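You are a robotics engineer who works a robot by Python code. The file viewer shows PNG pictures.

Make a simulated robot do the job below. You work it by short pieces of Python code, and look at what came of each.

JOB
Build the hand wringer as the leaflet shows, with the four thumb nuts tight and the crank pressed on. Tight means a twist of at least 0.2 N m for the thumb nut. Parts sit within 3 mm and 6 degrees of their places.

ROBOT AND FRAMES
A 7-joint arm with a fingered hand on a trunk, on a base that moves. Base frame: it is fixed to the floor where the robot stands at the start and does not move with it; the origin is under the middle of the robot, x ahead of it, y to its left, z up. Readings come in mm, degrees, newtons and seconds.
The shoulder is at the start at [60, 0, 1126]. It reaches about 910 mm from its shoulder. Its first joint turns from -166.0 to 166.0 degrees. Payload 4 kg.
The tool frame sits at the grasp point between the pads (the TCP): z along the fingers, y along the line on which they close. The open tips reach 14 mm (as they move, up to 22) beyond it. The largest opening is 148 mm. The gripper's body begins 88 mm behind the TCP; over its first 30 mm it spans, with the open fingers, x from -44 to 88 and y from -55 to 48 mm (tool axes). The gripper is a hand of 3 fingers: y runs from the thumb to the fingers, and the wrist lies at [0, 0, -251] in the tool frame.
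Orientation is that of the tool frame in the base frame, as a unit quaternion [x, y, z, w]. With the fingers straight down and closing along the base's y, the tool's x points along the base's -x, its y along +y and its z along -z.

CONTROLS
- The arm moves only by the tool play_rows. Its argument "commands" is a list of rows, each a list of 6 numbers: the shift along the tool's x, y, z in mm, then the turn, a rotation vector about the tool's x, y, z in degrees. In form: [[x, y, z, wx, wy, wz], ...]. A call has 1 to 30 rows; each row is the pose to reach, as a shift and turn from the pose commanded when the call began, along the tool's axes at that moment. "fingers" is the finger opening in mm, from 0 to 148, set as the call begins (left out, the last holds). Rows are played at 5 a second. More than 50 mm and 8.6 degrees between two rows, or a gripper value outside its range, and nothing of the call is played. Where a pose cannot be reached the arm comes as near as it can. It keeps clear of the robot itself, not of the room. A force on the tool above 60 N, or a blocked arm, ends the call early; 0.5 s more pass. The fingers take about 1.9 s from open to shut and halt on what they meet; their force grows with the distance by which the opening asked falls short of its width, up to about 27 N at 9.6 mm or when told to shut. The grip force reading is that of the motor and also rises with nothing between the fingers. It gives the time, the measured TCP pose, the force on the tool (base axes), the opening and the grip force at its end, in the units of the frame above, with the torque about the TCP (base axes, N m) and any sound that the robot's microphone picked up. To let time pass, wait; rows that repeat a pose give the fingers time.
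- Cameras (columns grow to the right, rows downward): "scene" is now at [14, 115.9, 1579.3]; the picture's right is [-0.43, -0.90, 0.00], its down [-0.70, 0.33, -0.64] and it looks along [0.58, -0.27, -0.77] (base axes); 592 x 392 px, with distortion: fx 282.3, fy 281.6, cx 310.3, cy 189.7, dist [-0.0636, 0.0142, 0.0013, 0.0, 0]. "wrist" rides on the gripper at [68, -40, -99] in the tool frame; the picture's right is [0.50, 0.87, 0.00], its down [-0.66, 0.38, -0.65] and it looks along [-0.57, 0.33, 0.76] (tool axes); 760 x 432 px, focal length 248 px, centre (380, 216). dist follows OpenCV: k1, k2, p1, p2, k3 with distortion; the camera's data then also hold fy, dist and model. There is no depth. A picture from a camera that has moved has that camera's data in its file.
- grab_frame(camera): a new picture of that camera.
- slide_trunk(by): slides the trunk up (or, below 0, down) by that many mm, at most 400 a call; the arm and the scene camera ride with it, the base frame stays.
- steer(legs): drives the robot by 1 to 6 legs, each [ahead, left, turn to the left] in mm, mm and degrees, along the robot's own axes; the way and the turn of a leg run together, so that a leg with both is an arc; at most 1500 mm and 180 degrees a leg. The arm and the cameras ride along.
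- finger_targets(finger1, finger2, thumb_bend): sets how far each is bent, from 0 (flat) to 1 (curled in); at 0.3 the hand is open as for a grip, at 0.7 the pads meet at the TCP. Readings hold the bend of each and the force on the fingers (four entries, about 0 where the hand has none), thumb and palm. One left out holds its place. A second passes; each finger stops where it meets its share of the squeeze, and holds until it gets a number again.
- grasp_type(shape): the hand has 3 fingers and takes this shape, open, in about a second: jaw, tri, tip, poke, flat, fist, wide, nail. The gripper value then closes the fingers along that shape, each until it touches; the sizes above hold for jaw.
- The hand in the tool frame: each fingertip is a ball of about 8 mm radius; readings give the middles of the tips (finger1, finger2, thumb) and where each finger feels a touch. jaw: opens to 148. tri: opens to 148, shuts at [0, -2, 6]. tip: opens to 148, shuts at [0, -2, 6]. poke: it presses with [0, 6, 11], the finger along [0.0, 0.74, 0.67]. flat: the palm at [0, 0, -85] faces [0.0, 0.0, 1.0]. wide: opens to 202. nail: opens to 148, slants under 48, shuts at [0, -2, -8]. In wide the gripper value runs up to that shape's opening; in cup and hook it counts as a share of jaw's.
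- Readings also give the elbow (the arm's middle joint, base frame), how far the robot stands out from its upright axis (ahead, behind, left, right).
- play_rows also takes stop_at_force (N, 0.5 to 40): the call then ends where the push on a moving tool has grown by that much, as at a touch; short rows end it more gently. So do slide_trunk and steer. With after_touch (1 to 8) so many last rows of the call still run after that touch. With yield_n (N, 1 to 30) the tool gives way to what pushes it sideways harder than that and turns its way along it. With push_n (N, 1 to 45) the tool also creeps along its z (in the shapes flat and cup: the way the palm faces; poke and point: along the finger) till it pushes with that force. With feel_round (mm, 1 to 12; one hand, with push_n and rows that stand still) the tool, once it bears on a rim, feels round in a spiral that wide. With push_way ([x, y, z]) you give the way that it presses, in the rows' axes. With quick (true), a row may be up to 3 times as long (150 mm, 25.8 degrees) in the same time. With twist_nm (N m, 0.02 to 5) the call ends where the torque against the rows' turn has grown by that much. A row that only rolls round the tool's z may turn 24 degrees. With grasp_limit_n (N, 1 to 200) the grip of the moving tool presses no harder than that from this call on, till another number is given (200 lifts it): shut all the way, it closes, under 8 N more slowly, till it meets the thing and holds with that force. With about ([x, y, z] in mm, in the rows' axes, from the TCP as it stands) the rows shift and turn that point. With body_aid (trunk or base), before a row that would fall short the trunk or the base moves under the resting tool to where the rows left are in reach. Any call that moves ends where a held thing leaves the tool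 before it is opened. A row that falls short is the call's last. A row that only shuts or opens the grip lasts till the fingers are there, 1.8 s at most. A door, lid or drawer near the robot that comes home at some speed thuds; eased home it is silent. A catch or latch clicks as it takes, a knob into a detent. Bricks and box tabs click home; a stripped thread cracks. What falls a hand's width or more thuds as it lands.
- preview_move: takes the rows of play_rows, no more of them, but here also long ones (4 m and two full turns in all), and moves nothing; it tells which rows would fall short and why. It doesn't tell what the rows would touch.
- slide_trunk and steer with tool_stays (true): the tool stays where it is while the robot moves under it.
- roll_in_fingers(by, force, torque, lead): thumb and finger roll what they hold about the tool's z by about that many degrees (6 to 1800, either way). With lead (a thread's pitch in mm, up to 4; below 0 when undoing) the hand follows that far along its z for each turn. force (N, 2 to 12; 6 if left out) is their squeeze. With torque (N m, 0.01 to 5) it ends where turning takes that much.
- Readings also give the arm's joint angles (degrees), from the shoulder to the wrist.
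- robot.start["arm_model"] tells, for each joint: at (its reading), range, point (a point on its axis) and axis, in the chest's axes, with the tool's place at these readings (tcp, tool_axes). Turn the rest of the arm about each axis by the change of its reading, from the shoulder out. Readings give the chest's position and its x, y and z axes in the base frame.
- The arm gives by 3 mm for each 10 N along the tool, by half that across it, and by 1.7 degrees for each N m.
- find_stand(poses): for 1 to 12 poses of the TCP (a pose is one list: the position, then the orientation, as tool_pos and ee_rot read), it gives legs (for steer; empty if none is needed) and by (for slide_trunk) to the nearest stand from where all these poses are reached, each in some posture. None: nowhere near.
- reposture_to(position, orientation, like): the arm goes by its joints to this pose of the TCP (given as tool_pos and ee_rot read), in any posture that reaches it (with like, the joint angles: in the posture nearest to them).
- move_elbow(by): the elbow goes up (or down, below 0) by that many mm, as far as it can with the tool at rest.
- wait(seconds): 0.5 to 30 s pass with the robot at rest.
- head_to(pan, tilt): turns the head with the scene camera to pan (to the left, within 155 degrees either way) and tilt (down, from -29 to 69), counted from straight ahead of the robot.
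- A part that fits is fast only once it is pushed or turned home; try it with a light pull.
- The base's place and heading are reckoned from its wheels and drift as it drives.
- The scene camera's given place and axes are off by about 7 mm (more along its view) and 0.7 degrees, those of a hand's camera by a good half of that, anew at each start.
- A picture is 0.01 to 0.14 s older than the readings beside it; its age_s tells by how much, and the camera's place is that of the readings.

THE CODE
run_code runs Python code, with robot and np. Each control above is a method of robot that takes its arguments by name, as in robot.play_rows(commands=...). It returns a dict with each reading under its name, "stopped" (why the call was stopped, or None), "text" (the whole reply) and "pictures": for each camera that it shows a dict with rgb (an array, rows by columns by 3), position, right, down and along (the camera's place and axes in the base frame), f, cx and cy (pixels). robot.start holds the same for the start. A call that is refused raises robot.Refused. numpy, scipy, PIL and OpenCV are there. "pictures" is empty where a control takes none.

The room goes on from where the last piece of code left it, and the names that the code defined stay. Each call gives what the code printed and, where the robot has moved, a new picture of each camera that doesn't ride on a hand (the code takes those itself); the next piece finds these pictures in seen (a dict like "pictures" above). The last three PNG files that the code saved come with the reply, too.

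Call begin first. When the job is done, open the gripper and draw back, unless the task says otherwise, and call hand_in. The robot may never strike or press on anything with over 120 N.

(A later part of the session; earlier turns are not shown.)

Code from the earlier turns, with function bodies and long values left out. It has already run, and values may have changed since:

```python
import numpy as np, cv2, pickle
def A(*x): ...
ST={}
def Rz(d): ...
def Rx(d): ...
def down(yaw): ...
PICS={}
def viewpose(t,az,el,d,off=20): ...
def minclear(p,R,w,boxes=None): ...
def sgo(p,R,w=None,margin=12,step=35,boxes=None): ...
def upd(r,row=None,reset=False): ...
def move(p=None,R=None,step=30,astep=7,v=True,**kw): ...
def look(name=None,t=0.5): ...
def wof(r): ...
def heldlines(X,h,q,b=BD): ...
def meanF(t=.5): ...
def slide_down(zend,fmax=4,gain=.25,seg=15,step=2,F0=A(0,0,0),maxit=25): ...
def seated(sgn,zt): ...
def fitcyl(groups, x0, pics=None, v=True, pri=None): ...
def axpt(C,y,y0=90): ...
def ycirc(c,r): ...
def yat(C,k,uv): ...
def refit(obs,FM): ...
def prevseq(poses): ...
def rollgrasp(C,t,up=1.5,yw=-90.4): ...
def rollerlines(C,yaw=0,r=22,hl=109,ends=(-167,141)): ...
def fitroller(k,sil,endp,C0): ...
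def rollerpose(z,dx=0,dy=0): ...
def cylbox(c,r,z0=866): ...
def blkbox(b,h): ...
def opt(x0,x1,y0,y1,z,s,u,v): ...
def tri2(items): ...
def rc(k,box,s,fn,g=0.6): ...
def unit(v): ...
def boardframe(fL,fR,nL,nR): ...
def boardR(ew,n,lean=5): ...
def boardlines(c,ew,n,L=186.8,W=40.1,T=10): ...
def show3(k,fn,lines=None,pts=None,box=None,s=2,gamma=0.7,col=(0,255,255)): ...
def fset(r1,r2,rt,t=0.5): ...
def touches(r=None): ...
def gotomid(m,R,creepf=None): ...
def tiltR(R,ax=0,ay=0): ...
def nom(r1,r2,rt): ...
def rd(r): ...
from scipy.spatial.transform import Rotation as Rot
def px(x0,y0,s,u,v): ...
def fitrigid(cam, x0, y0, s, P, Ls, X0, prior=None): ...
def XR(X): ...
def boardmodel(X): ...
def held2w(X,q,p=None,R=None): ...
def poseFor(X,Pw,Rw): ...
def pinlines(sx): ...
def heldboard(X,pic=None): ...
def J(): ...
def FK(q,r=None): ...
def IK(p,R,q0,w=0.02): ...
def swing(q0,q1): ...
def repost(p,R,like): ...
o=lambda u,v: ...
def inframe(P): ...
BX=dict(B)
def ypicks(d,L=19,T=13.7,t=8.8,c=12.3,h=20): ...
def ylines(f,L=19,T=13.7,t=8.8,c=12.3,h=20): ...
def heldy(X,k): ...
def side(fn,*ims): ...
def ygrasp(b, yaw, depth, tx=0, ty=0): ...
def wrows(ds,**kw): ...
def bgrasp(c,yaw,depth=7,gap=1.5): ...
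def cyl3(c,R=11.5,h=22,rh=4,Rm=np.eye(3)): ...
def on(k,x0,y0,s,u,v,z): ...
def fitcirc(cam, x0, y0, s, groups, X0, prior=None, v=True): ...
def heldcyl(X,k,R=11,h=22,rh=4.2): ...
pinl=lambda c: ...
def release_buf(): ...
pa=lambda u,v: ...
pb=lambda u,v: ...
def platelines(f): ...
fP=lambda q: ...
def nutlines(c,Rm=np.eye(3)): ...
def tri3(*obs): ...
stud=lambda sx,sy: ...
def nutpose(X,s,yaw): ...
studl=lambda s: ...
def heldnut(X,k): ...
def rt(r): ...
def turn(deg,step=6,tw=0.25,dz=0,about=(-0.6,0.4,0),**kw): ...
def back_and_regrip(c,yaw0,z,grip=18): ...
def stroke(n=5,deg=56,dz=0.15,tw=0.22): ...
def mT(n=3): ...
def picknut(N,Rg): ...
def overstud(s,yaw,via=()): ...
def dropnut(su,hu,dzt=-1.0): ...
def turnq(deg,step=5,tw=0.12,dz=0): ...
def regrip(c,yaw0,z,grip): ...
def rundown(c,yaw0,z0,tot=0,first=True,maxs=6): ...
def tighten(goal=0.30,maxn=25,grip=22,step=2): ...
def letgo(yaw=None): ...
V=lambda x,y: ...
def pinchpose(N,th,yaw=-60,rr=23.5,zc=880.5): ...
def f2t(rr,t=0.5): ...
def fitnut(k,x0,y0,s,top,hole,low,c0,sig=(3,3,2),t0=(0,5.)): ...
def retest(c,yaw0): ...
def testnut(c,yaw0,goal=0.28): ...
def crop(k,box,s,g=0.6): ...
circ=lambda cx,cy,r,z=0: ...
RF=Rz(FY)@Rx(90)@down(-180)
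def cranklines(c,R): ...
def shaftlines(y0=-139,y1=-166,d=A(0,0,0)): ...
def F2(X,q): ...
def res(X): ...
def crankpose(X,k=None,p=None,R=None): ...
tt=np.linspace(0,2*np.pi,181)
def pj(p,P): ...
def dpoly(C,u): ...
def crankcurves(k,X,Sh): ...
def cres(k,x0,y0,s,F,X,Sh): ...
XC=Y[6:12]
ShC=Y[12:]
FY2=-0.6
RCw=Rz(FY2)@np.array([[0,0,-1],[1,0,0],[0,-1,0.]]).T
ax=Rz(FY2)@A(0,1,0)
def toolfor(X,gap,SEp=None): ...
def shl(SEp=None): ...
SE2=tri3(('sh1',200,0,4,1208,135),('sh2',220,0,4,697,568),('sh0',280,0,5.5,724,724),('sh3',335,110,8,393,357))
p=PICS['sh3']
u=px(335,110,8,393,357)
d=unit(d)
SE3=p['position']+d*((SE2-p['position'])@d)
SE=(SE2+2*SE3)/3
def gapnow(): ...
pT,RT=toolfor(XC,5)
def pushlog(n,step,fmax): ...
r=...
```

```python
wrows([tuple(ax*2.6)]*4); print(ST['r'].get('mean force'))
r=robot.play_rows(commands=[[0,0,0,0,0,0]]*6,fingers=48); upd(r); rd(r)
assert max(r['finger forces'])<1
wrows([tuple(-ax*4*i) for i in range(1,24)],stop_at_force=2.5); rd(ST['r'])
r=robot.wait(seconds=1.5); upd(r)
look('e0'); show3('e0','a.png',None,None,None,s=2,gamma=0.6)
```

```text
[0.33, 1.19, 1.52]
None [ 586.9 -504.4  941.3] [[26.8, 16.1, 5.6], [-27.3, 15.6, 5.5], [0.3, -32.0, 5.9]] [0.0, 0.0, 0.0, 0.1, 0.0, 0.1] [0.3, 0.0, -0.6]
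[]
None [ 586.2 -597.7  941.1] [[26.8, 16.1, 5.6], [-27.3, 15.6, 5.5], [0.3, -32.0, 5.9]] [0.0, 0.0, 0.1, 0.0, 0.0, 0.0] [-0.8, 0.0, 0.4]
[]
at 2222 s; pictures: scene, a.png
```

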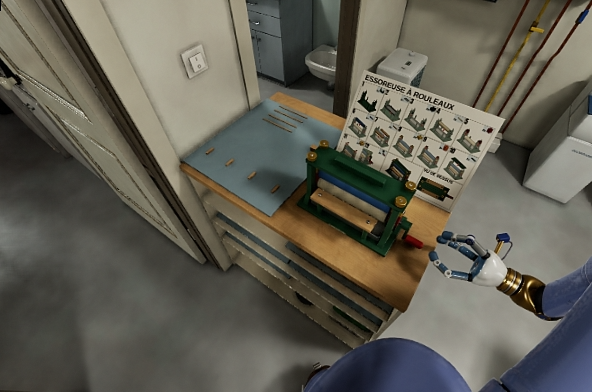

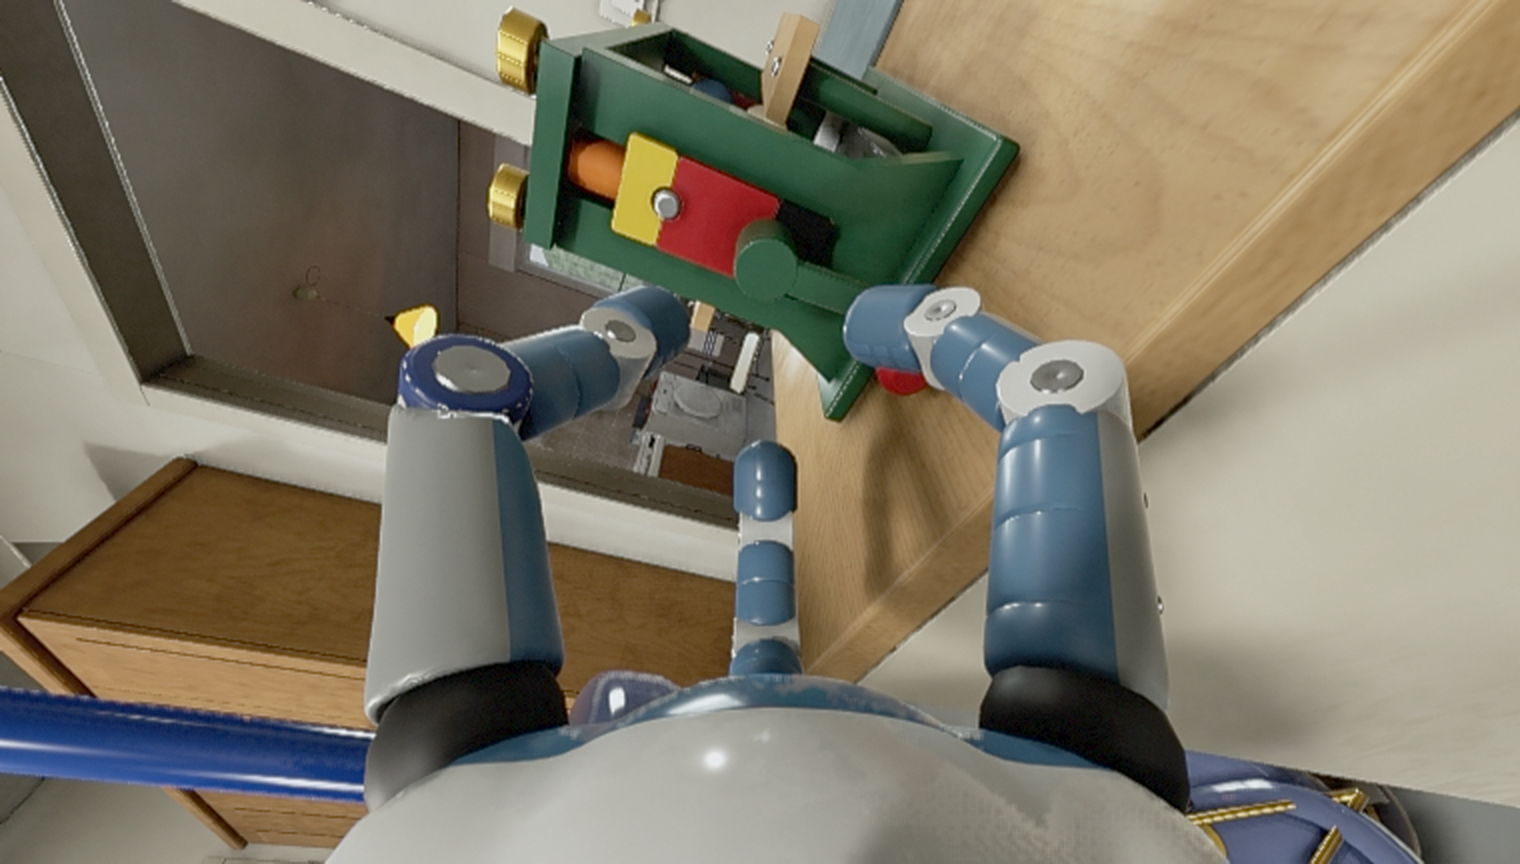

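```python
move(A(586,-625,955),RF,step=15,v=False)
r=robot.play_rows(commands=[[0,0,0,0,0,0]]*6,fingers=110); upd(r)
move(A(560,-625,960),RF,step=15,v=False); look('e1')
cc=SE-ax*(ShC[2]-21.7)
def crl(c,R):
    C=lambda x,z,r:[c+R@A(x+r*np.cos(a),r*np.sin(a),z) for a in tt[::5]]
    return [C(0,0,12.6),C(0,-25.8,12.3),C(55,0,9.8),C(55,46,9.8),C(55,50,6),[c+R@A(11,6,0),c+R@A(55,6,0)],[c+R@A(11,-6,0),c+R@A(55,-6,0)]]
show3('e1','a.png',crl(cc,RCw),None,(340,50,540,220),s=6,gamma=0.55)
seq=[(A(575,-660,1010),Rx(70)@down(-180)),(A(540,-600,1080),Rx(25)@down(-180)),(A(520,-575,1080),Rx(10)@down(-180))]
print(prevseq(seq))
for p,R in seq: move(p,R,step=25,astep=6,v=False)
J(); look('e2'); show3('e2','b.png',crl(cc,RCw),None,None,s=2,gamma=0.55)
```

```text
every row is in reach
joints [-24.   3. -10. 117.  12.  58.  98.] turn [70.0, -270.0] elbow [ 231. -694. 1458.]
at 2232 s; pictures: scene, a.png, b.png
```

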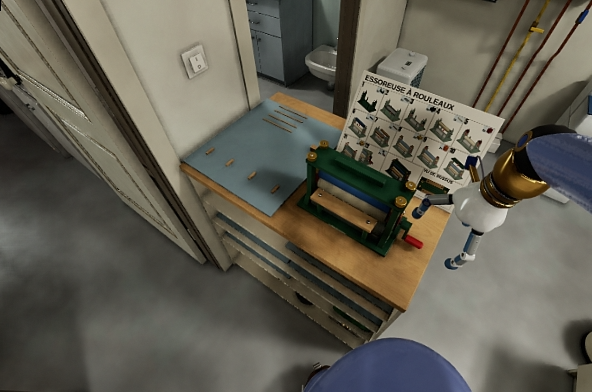

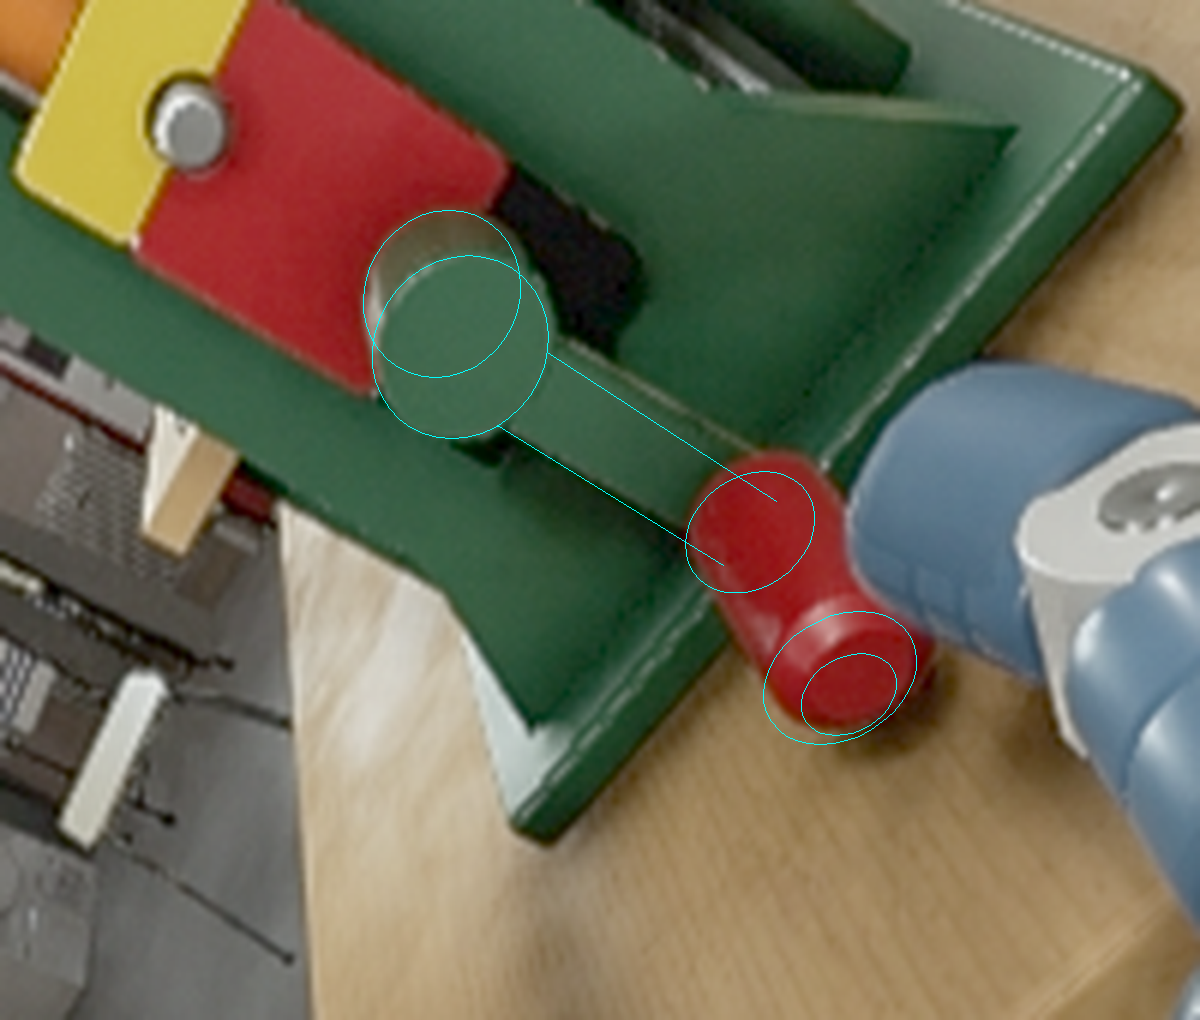

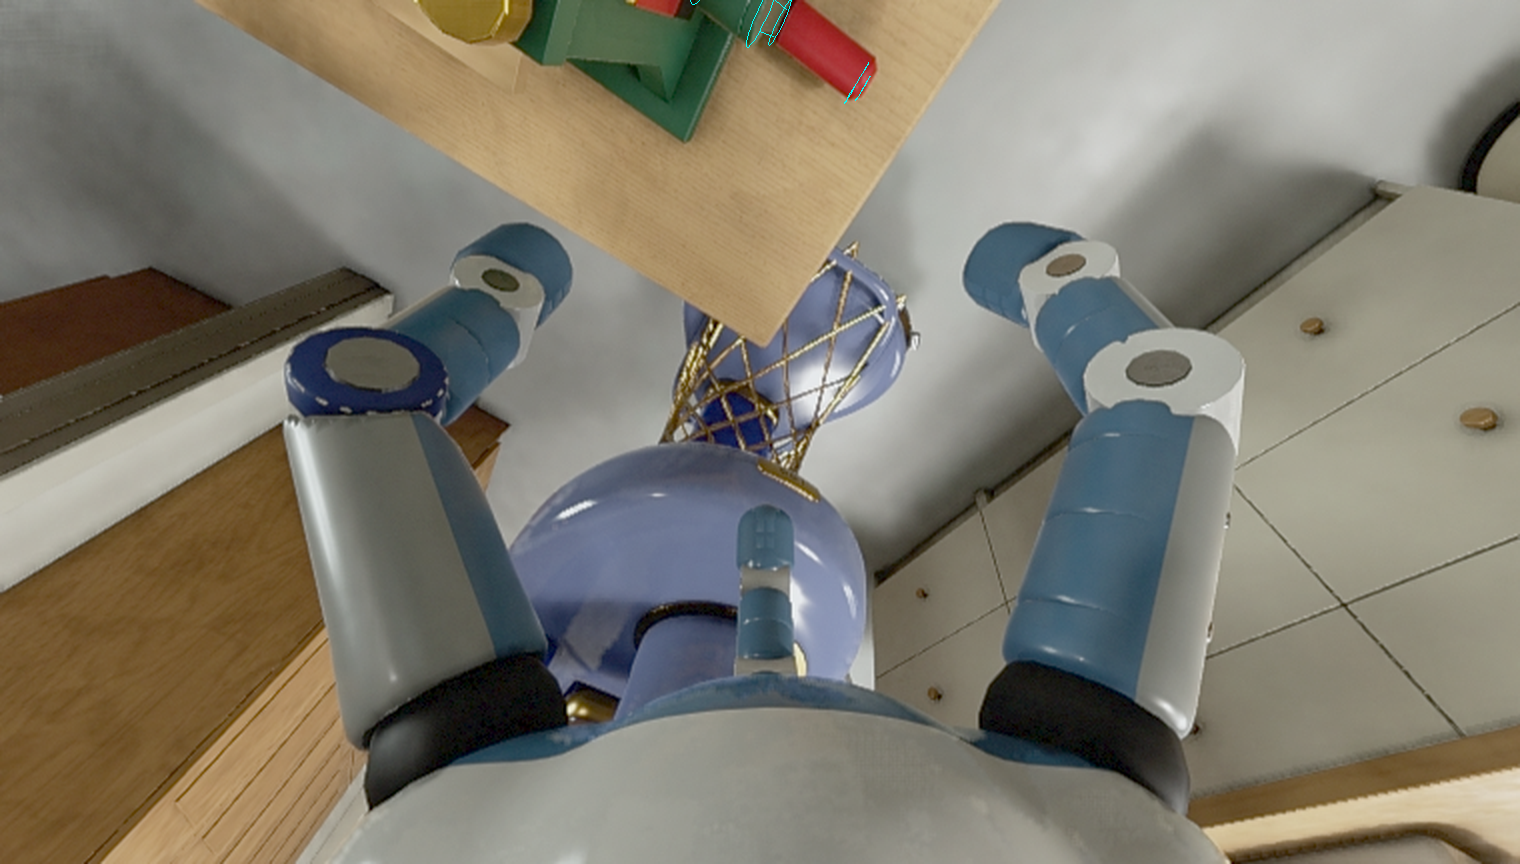

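```python
BX['crank']=([570,-570,870],[602,-480,955]); BX['frameR']=([510,-495,860],[665,-455,1062]); BX['frameL']=([510,-232,860],[665,-195,1062]); BX['body']=([505,-470,860],[670,-220,1062])
BX['leaflet']=(A(832.6,-386,994.67),)+tuple(BX['leaflet'][1:])
pv,Rv=viewpose(A(586,-490,950),20,48,260); print(pv,Rv,minclear(pv,Rv,110))
seq=[(A(560,-640,1130),down(-150)),(A(560,-640,1130),down(-90)),(A(560,-640,1130),down(-25)),(pv+A(0,-40,40),Rv),(pv,Rv)]
print(prevseq(seq))
```

```text
[ 525.95 -511.57 1079.06] [[-0.93  0.14  0.34]
 [ 0.19  0.97  0.12]
 [-0.31  0.18 -0.93]] (28.3, 'frameR')
every row is in reach
at 2232 s; pictures: scene
```

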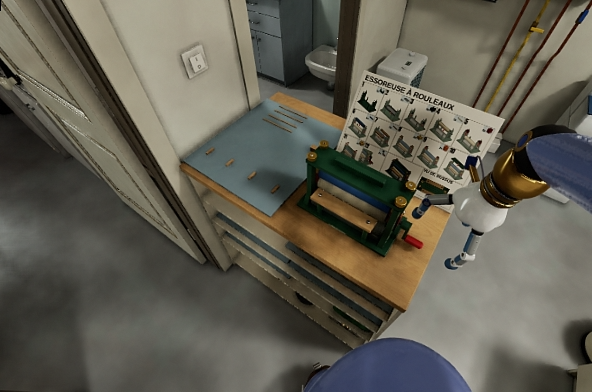

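```python
for p,R in seq[:-2]: sgo(p,R)
sgo(pv+A(0,-30,30),Rv); sgo(pv+A(-10,-12,5),Rv); J()
look('e3'); show3('e3','a.png',None,None,None,s=2,gamma=0.6)
im=show3('e3',None,crl(cc,RCw),None,(280,120,460,290),s=6,gamma=0.55); im.rotate(180).save('b.png')
```

```text
joints [-22.  -6.   8. 128.  -5.  37. -46.] turn [220.0, -130.0] elbow [ 180. -701. 1464.]
at 2240 s; pictures: scene, a.png, b.png
```

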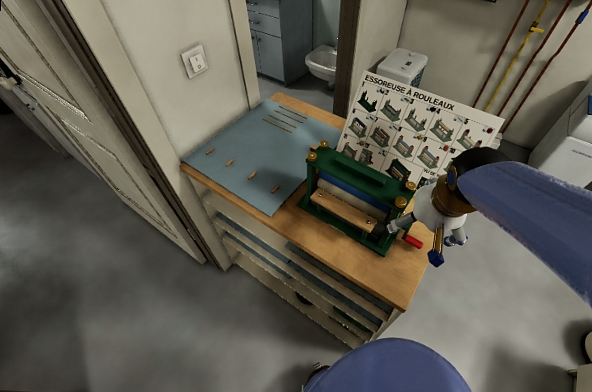

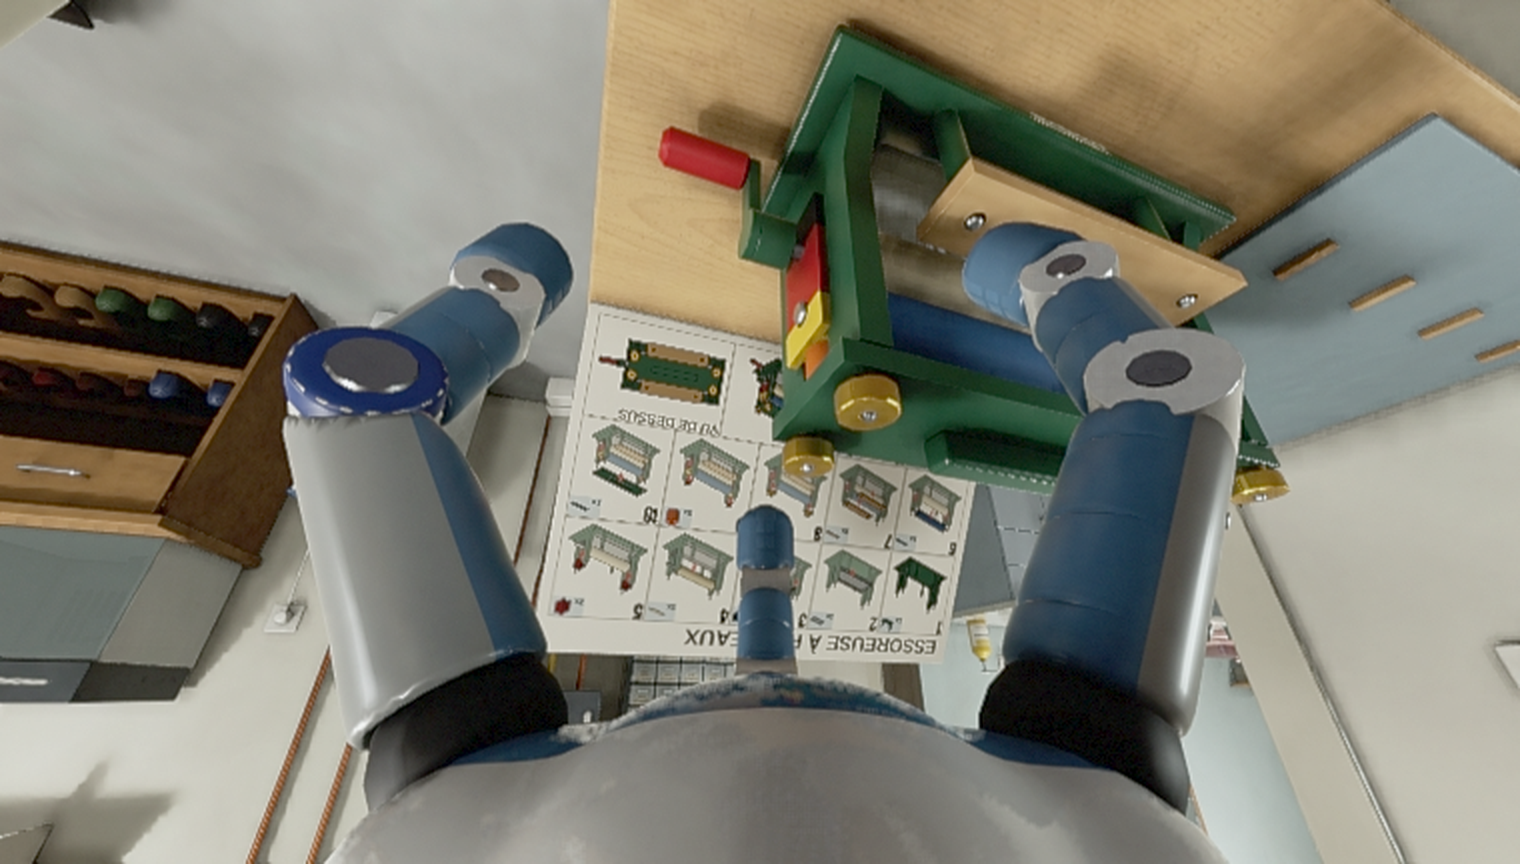

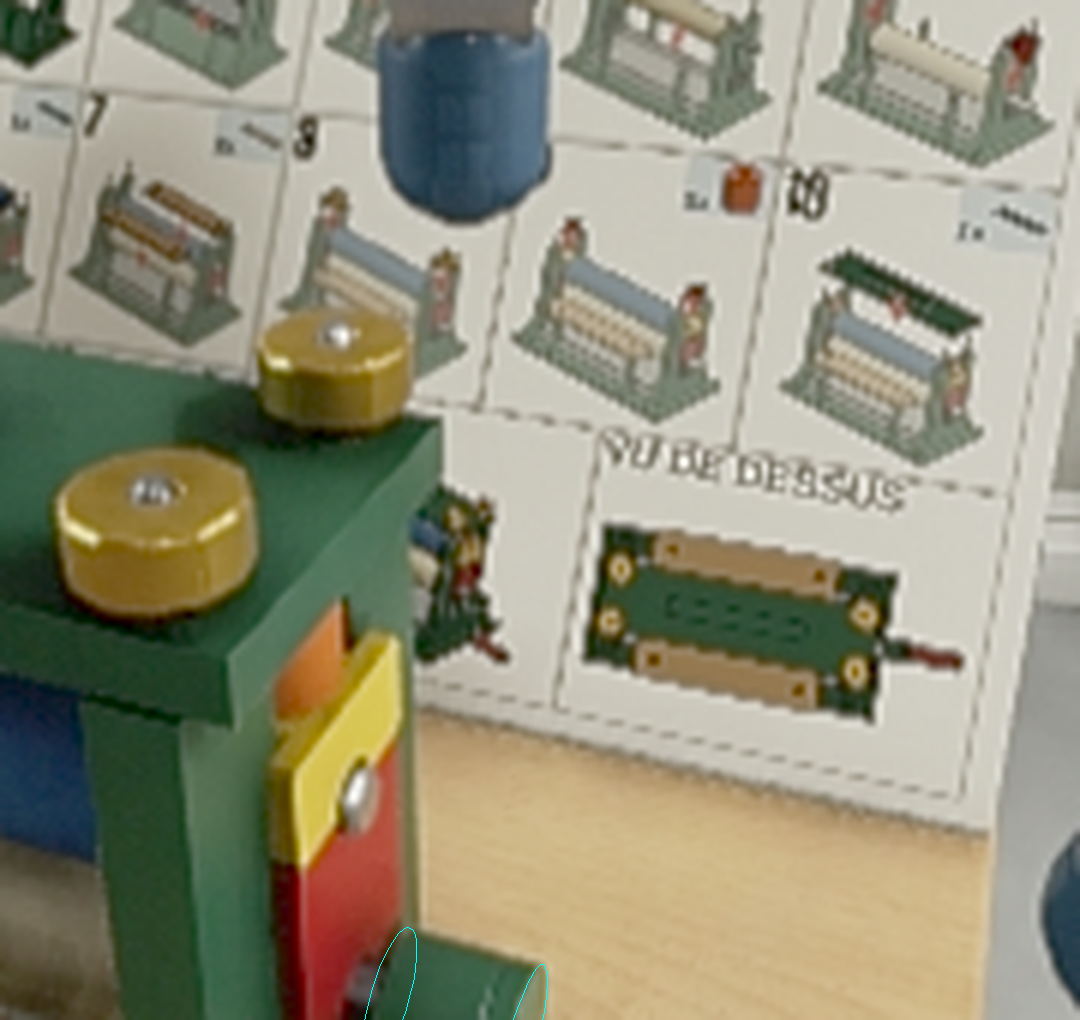

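```python
im=show3('e3',None,crl(cc,RCw),None,(320,50,430,180),s=8,gamma=0.55); im.rotate(180).save('b.png')
pv2,Rv2=viewpose(A(570,-343,975),0,25,230); print(pv2,Rv2,minclear(pv2,Rv2,110))
seq=[(A(470,-500,1110),Rv),(pv2+A(0,-20,50),Rv2),(pv2,Rv2)]
print(prevseq(seq))
print(IK(pv2,Rv2,np.array(ST['r']['joint angles'])))
```

```text
[ 488.03 -342.73 1056.19] [[-0.62  0.36  0.7 ]
 [ 0.5   0.87  0.  ]
 [-0.6   0.35 -0.72]] (63.1, 'frameL')
every row is in reach
(array([-46.06,  18.64,  27.27, 117.48, -68.98,  54.73,  58.92]), np.float64(0.0020552610692339875))
at 2240 s; pictures: scene, b.png
```

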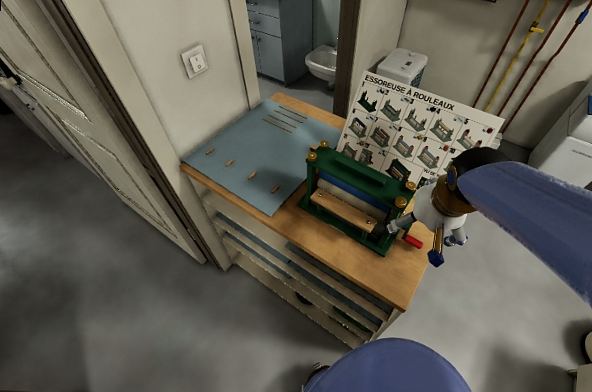

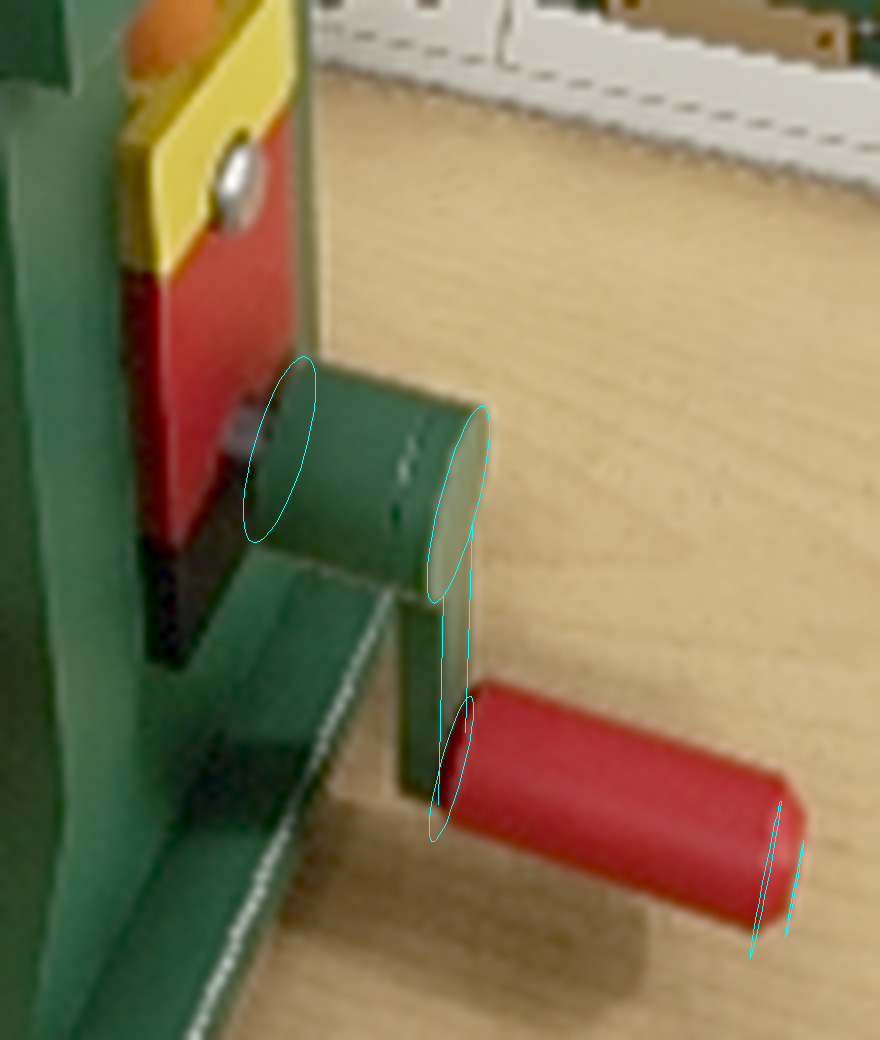

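```python
show3('e1','a.png',None,None,(440,115,505,185),s=12,gamma=0.5)
for p,R in seq: sgo(p,R)
J(); look('e4'); im=show3('e4',None,None,None,(160,60,600,340),s=3.3,gamma=0.55); im.rotate(180).save('b.png')
```

```text
joints [-37.  20.  38. 118. -72.  58.  61.] turn [110.0, -230.0] elbow [ 282. -601. 1429.]
at 2244 s; pictures: scene, a.png, b.png
```

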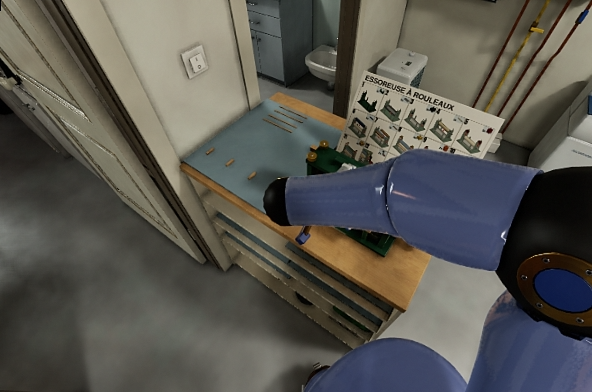

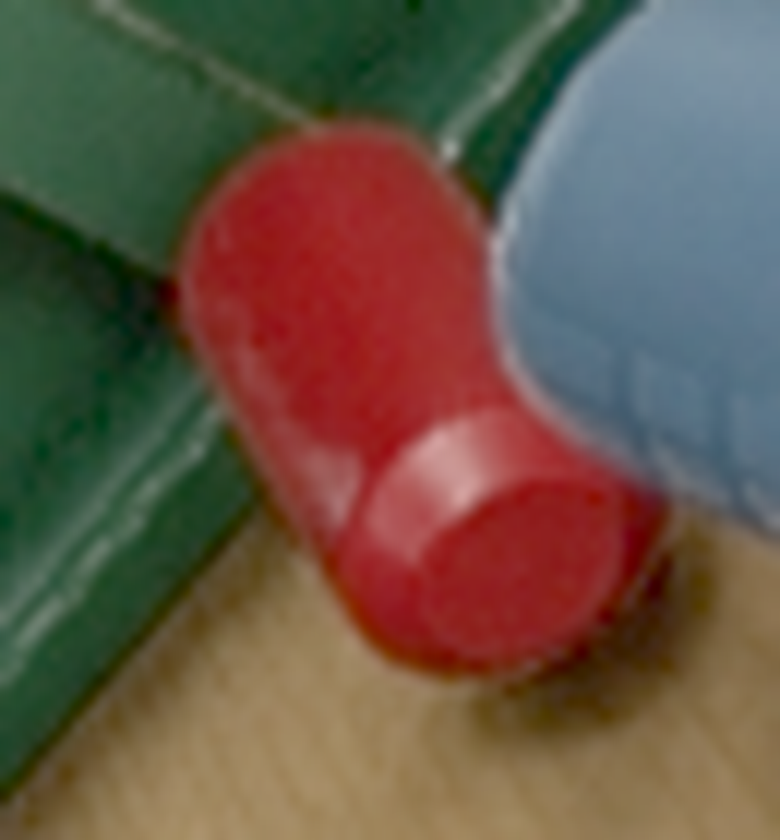

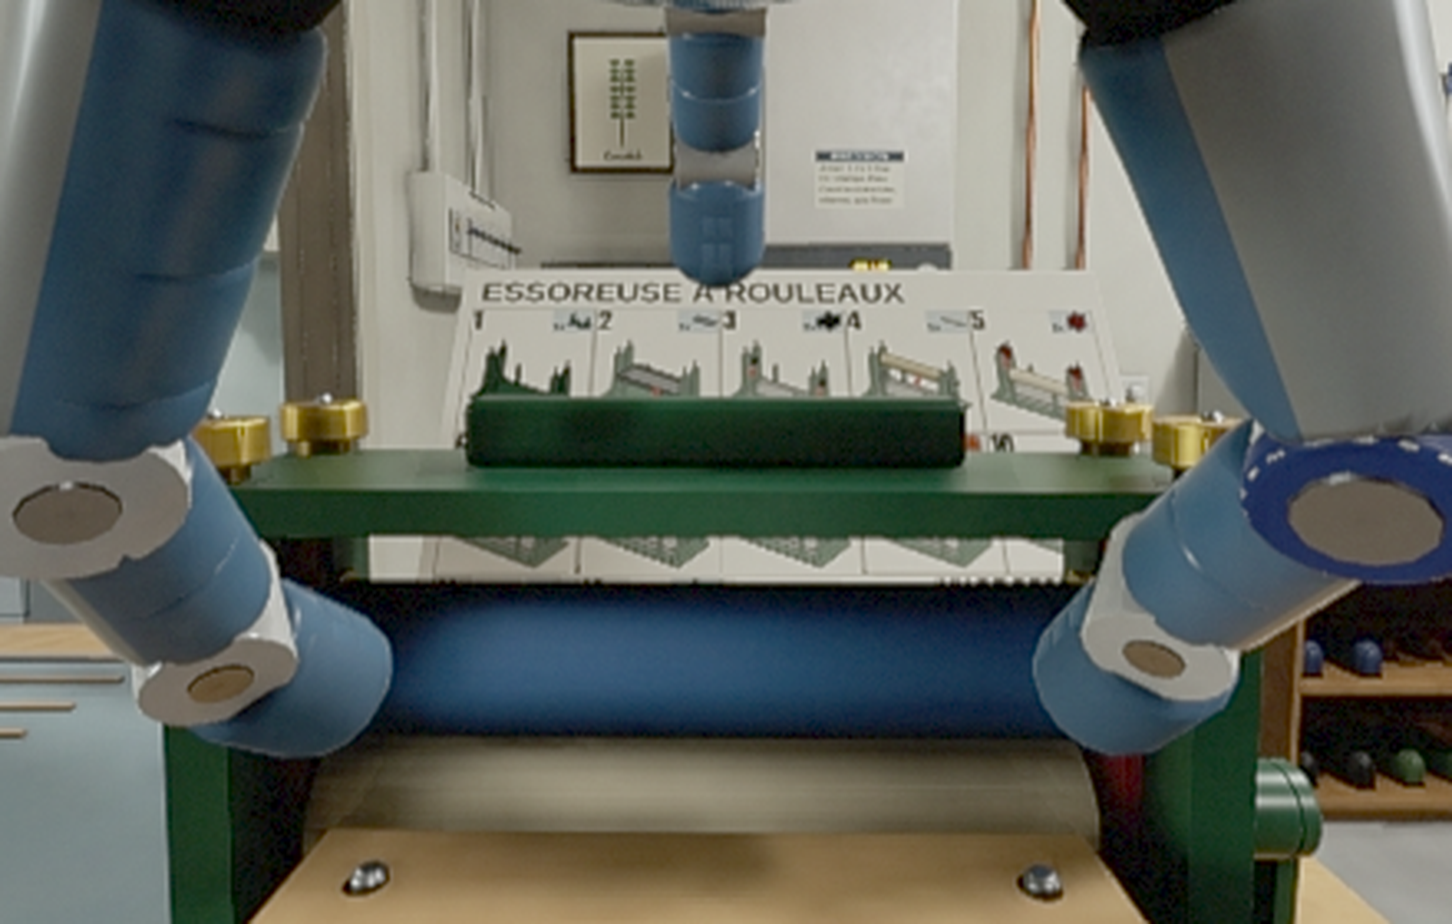

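```python
print(tri3(('e1',440,115,12,520,568),('e3',320,50,8,880-797,1040-868)))
def ony(k,x0,y0,s,u,v,P0,n):
    p=PICS[k]; q=px(x0,y0,s,u,v); d=p['along']+p['right']*(q[0]-p['cx'])/p['f']+p['down']*(q[1]-p['cy'])/p['f']; return p['position']+d*((P0-p['position'])@n)/(d@n)
hc=ony('e1',340,50,6,461,347,cc,ax); he=ony('e1',440,115,12,520,568,cc-ax*50,ax); d=Rz(FY2).T@(he-hc); print(hc,he,d,np.degrees(np.arctan2(d[0],-d[2])))
r=robot.play_rows(commands=[[0,0,0,0,0,0]]*5,fingers=146); upd(r)
pv3,Rv3=viewpose(A(570,-343,935),0,22,250); print(minclear(pv3,Rv3,146))
sgo(pv3,Rv3,w=146); J(); look('e5')
im=show3('e5',None,None,None,(220,110,540,310),s=4.6,gamma=0.42); im.rotate(180).save('b.png')
```

```text
[ 587.65 -560.27  885.92] [0.19, 0.19]
[ 587.65 -560.27  885.92]
[ 585.89 -510.6   940.44] [ 587.89 -560.62  886.32] [  2.53 -50.   -54.13] 2.6715049672485685
(77.2, 'frameL')
joints [-44.  25.  36. 122. -80.  61.  74.] turn [100.0, -240.0] elbow [ 287. -573. 1417.]
at 2248 s; pictures: scene, b.png
```

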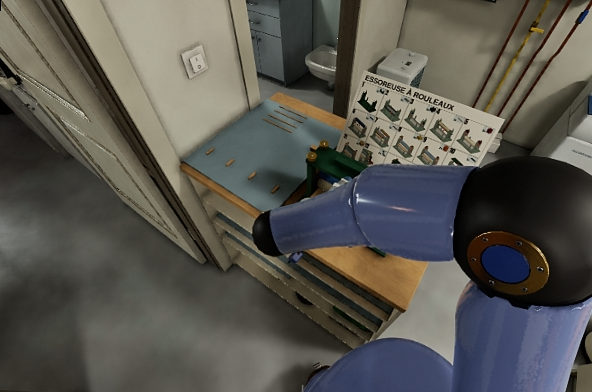

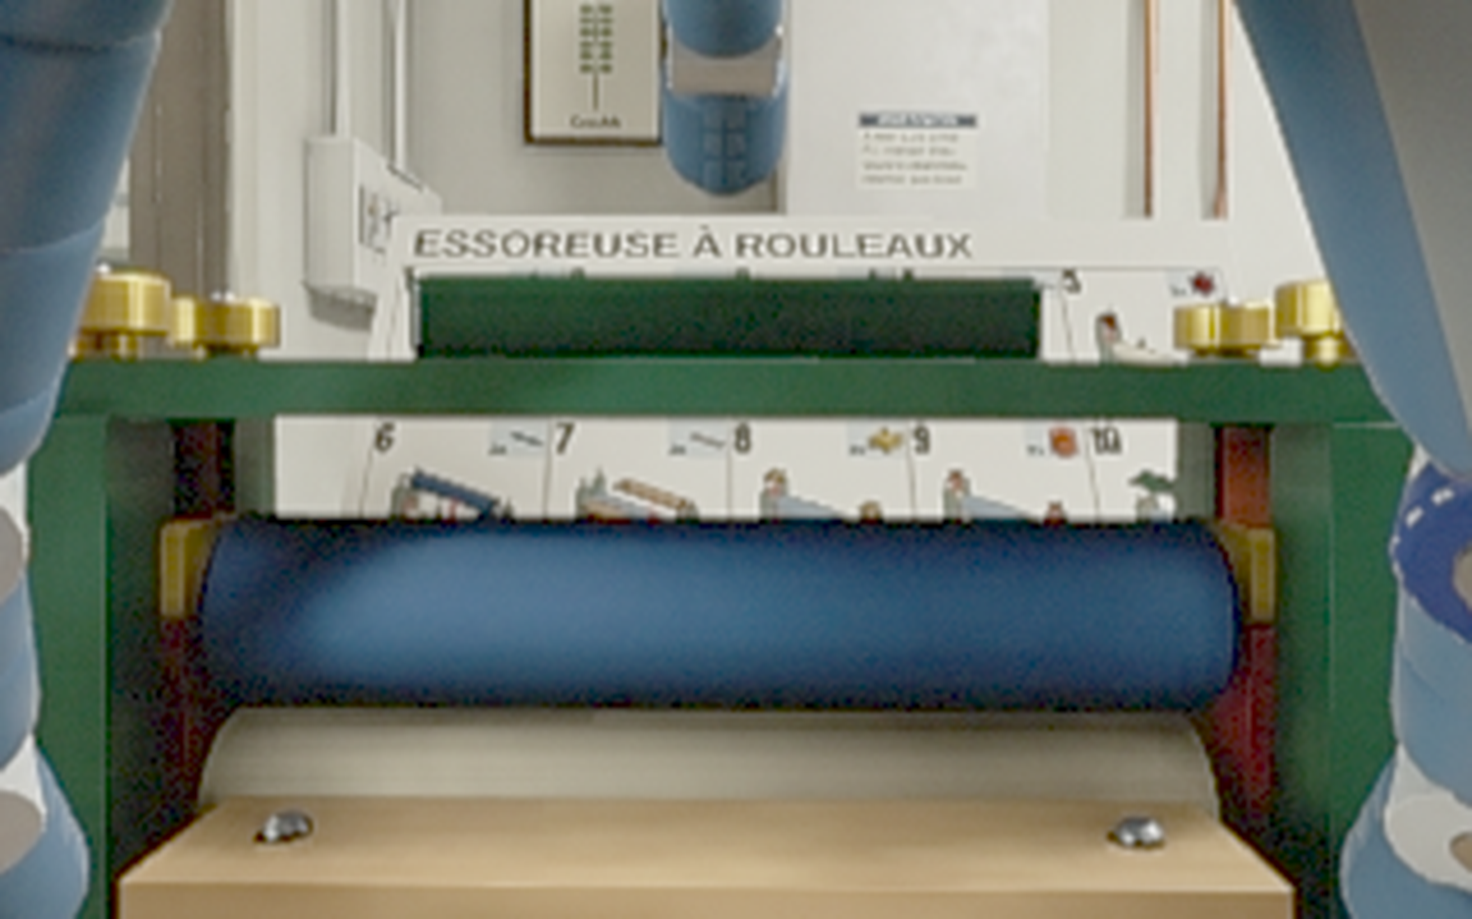

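```python
a=show3('e5',None,None,None,(470,120,530,210),s=11,gamma=0.35).rotate(180); b=show3('e5',None,None,None,(238,120,298,210),s=11,gamma=0.35).rotate(180); side('a.png',a,b)
show3('r3_0','b.png',None,None,(80,20,260,115),s=8,gamma=0.6)
show3('r3_1','c.png',None,None,(0,15,180,110),s=8,gamma=0.6)
```

```text
at 2248 s; pictures: a.png, b.png, c.png
```

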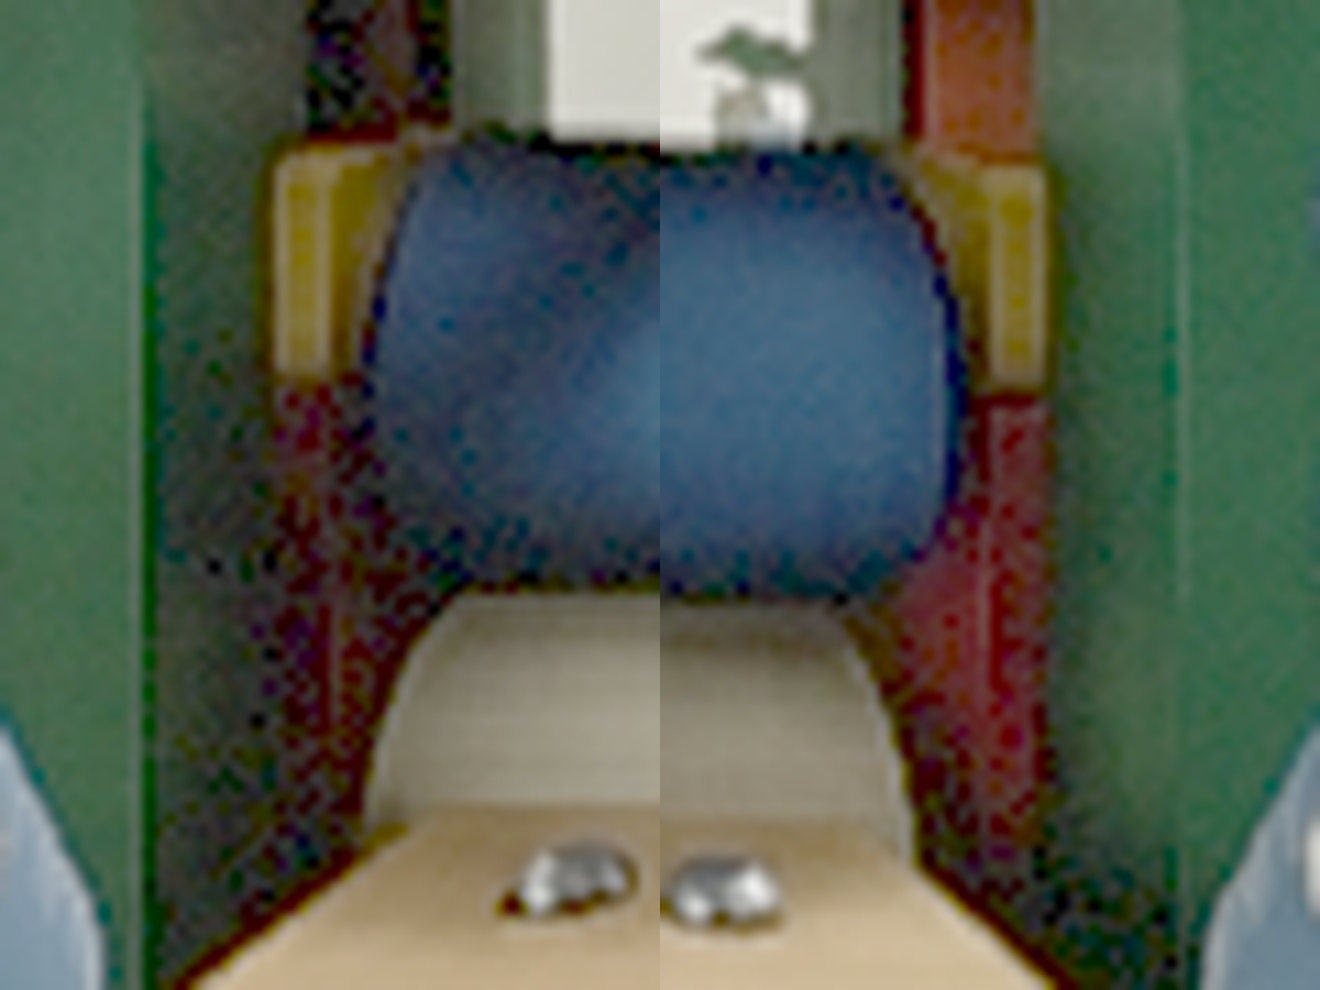

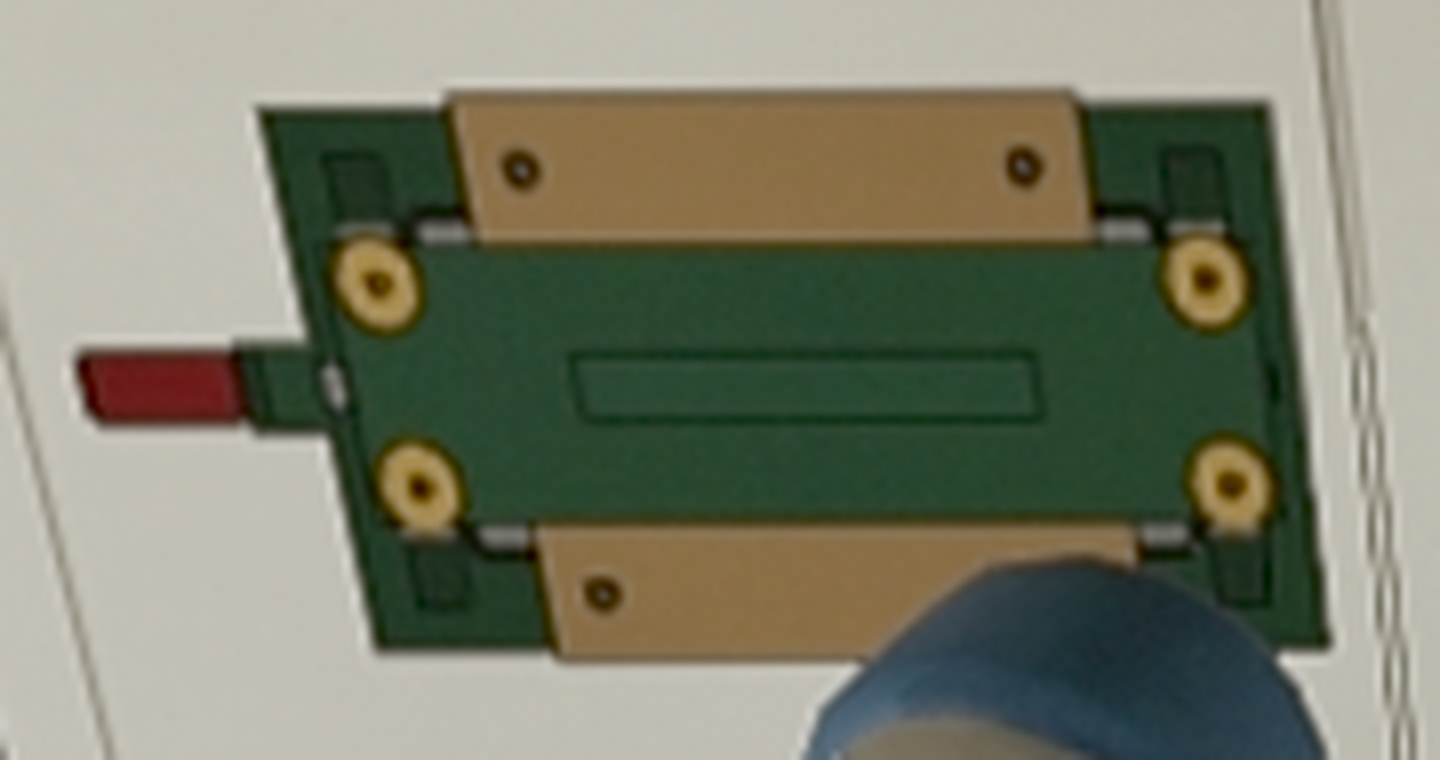

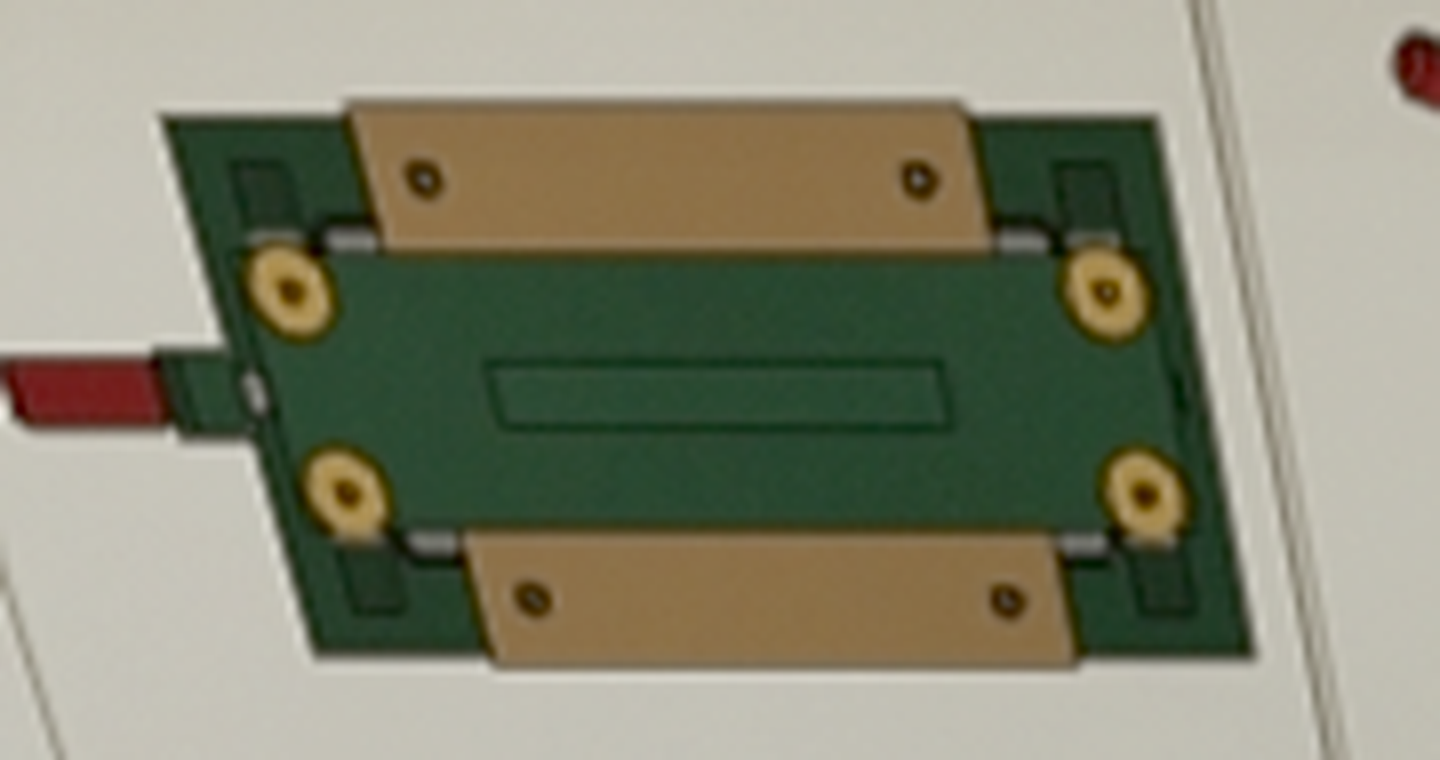

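```python
sgo(A(470,-480,1110),Rv,w=146)
r=robot.play_rows(commands=[[0,0,0,0,0,0]]*7,fingers=48); upd(r)
seq=[(A(560,-640,1130),down(-25)),(A(580,-660,1130),down(-100)),(A(600,-690,1130),down(-180)),(A(605,-700,1090),Rx(30)@down(-180)),(A(595,-680,1030),Rx(60)@down(-180)),(A(585,-620,960),RF)]
print(prevseq(seq))
for p,R in seq: sgo(p,R,w=48)
J()
RG=Rz(FY2)@Rx(90)@down(-180); pG=cc+ax*6.0+A(0.3,0,0.3); print(pG)
move(pG-ax*60,RG,step=15,v=False); look('e6'); show3('e6','a.png',crl(cc,Rot.from_rotvec(ax*np.radians(-2.7)).as_matrix()@RCw),None,(320,70,520,250),s=6,gamma=0.55)
```

```text
would fall short: row 10 (row 10: joint 4 at its end (1 is at the shoulder); short by 30.0 mm and 160.0 degrees; another posture of the arm reaches the last pose; with body_aid the robot looks for a place from which the rows are in reach)
joints [ 26.  60.   5. 104.  68.  92.  16.] turn [160.0, -260.0] elbow [ 458. -836. 1260.]
[ 585.77 -504.59  940.57]
at 2266 s; pictures: scene, a.png
```

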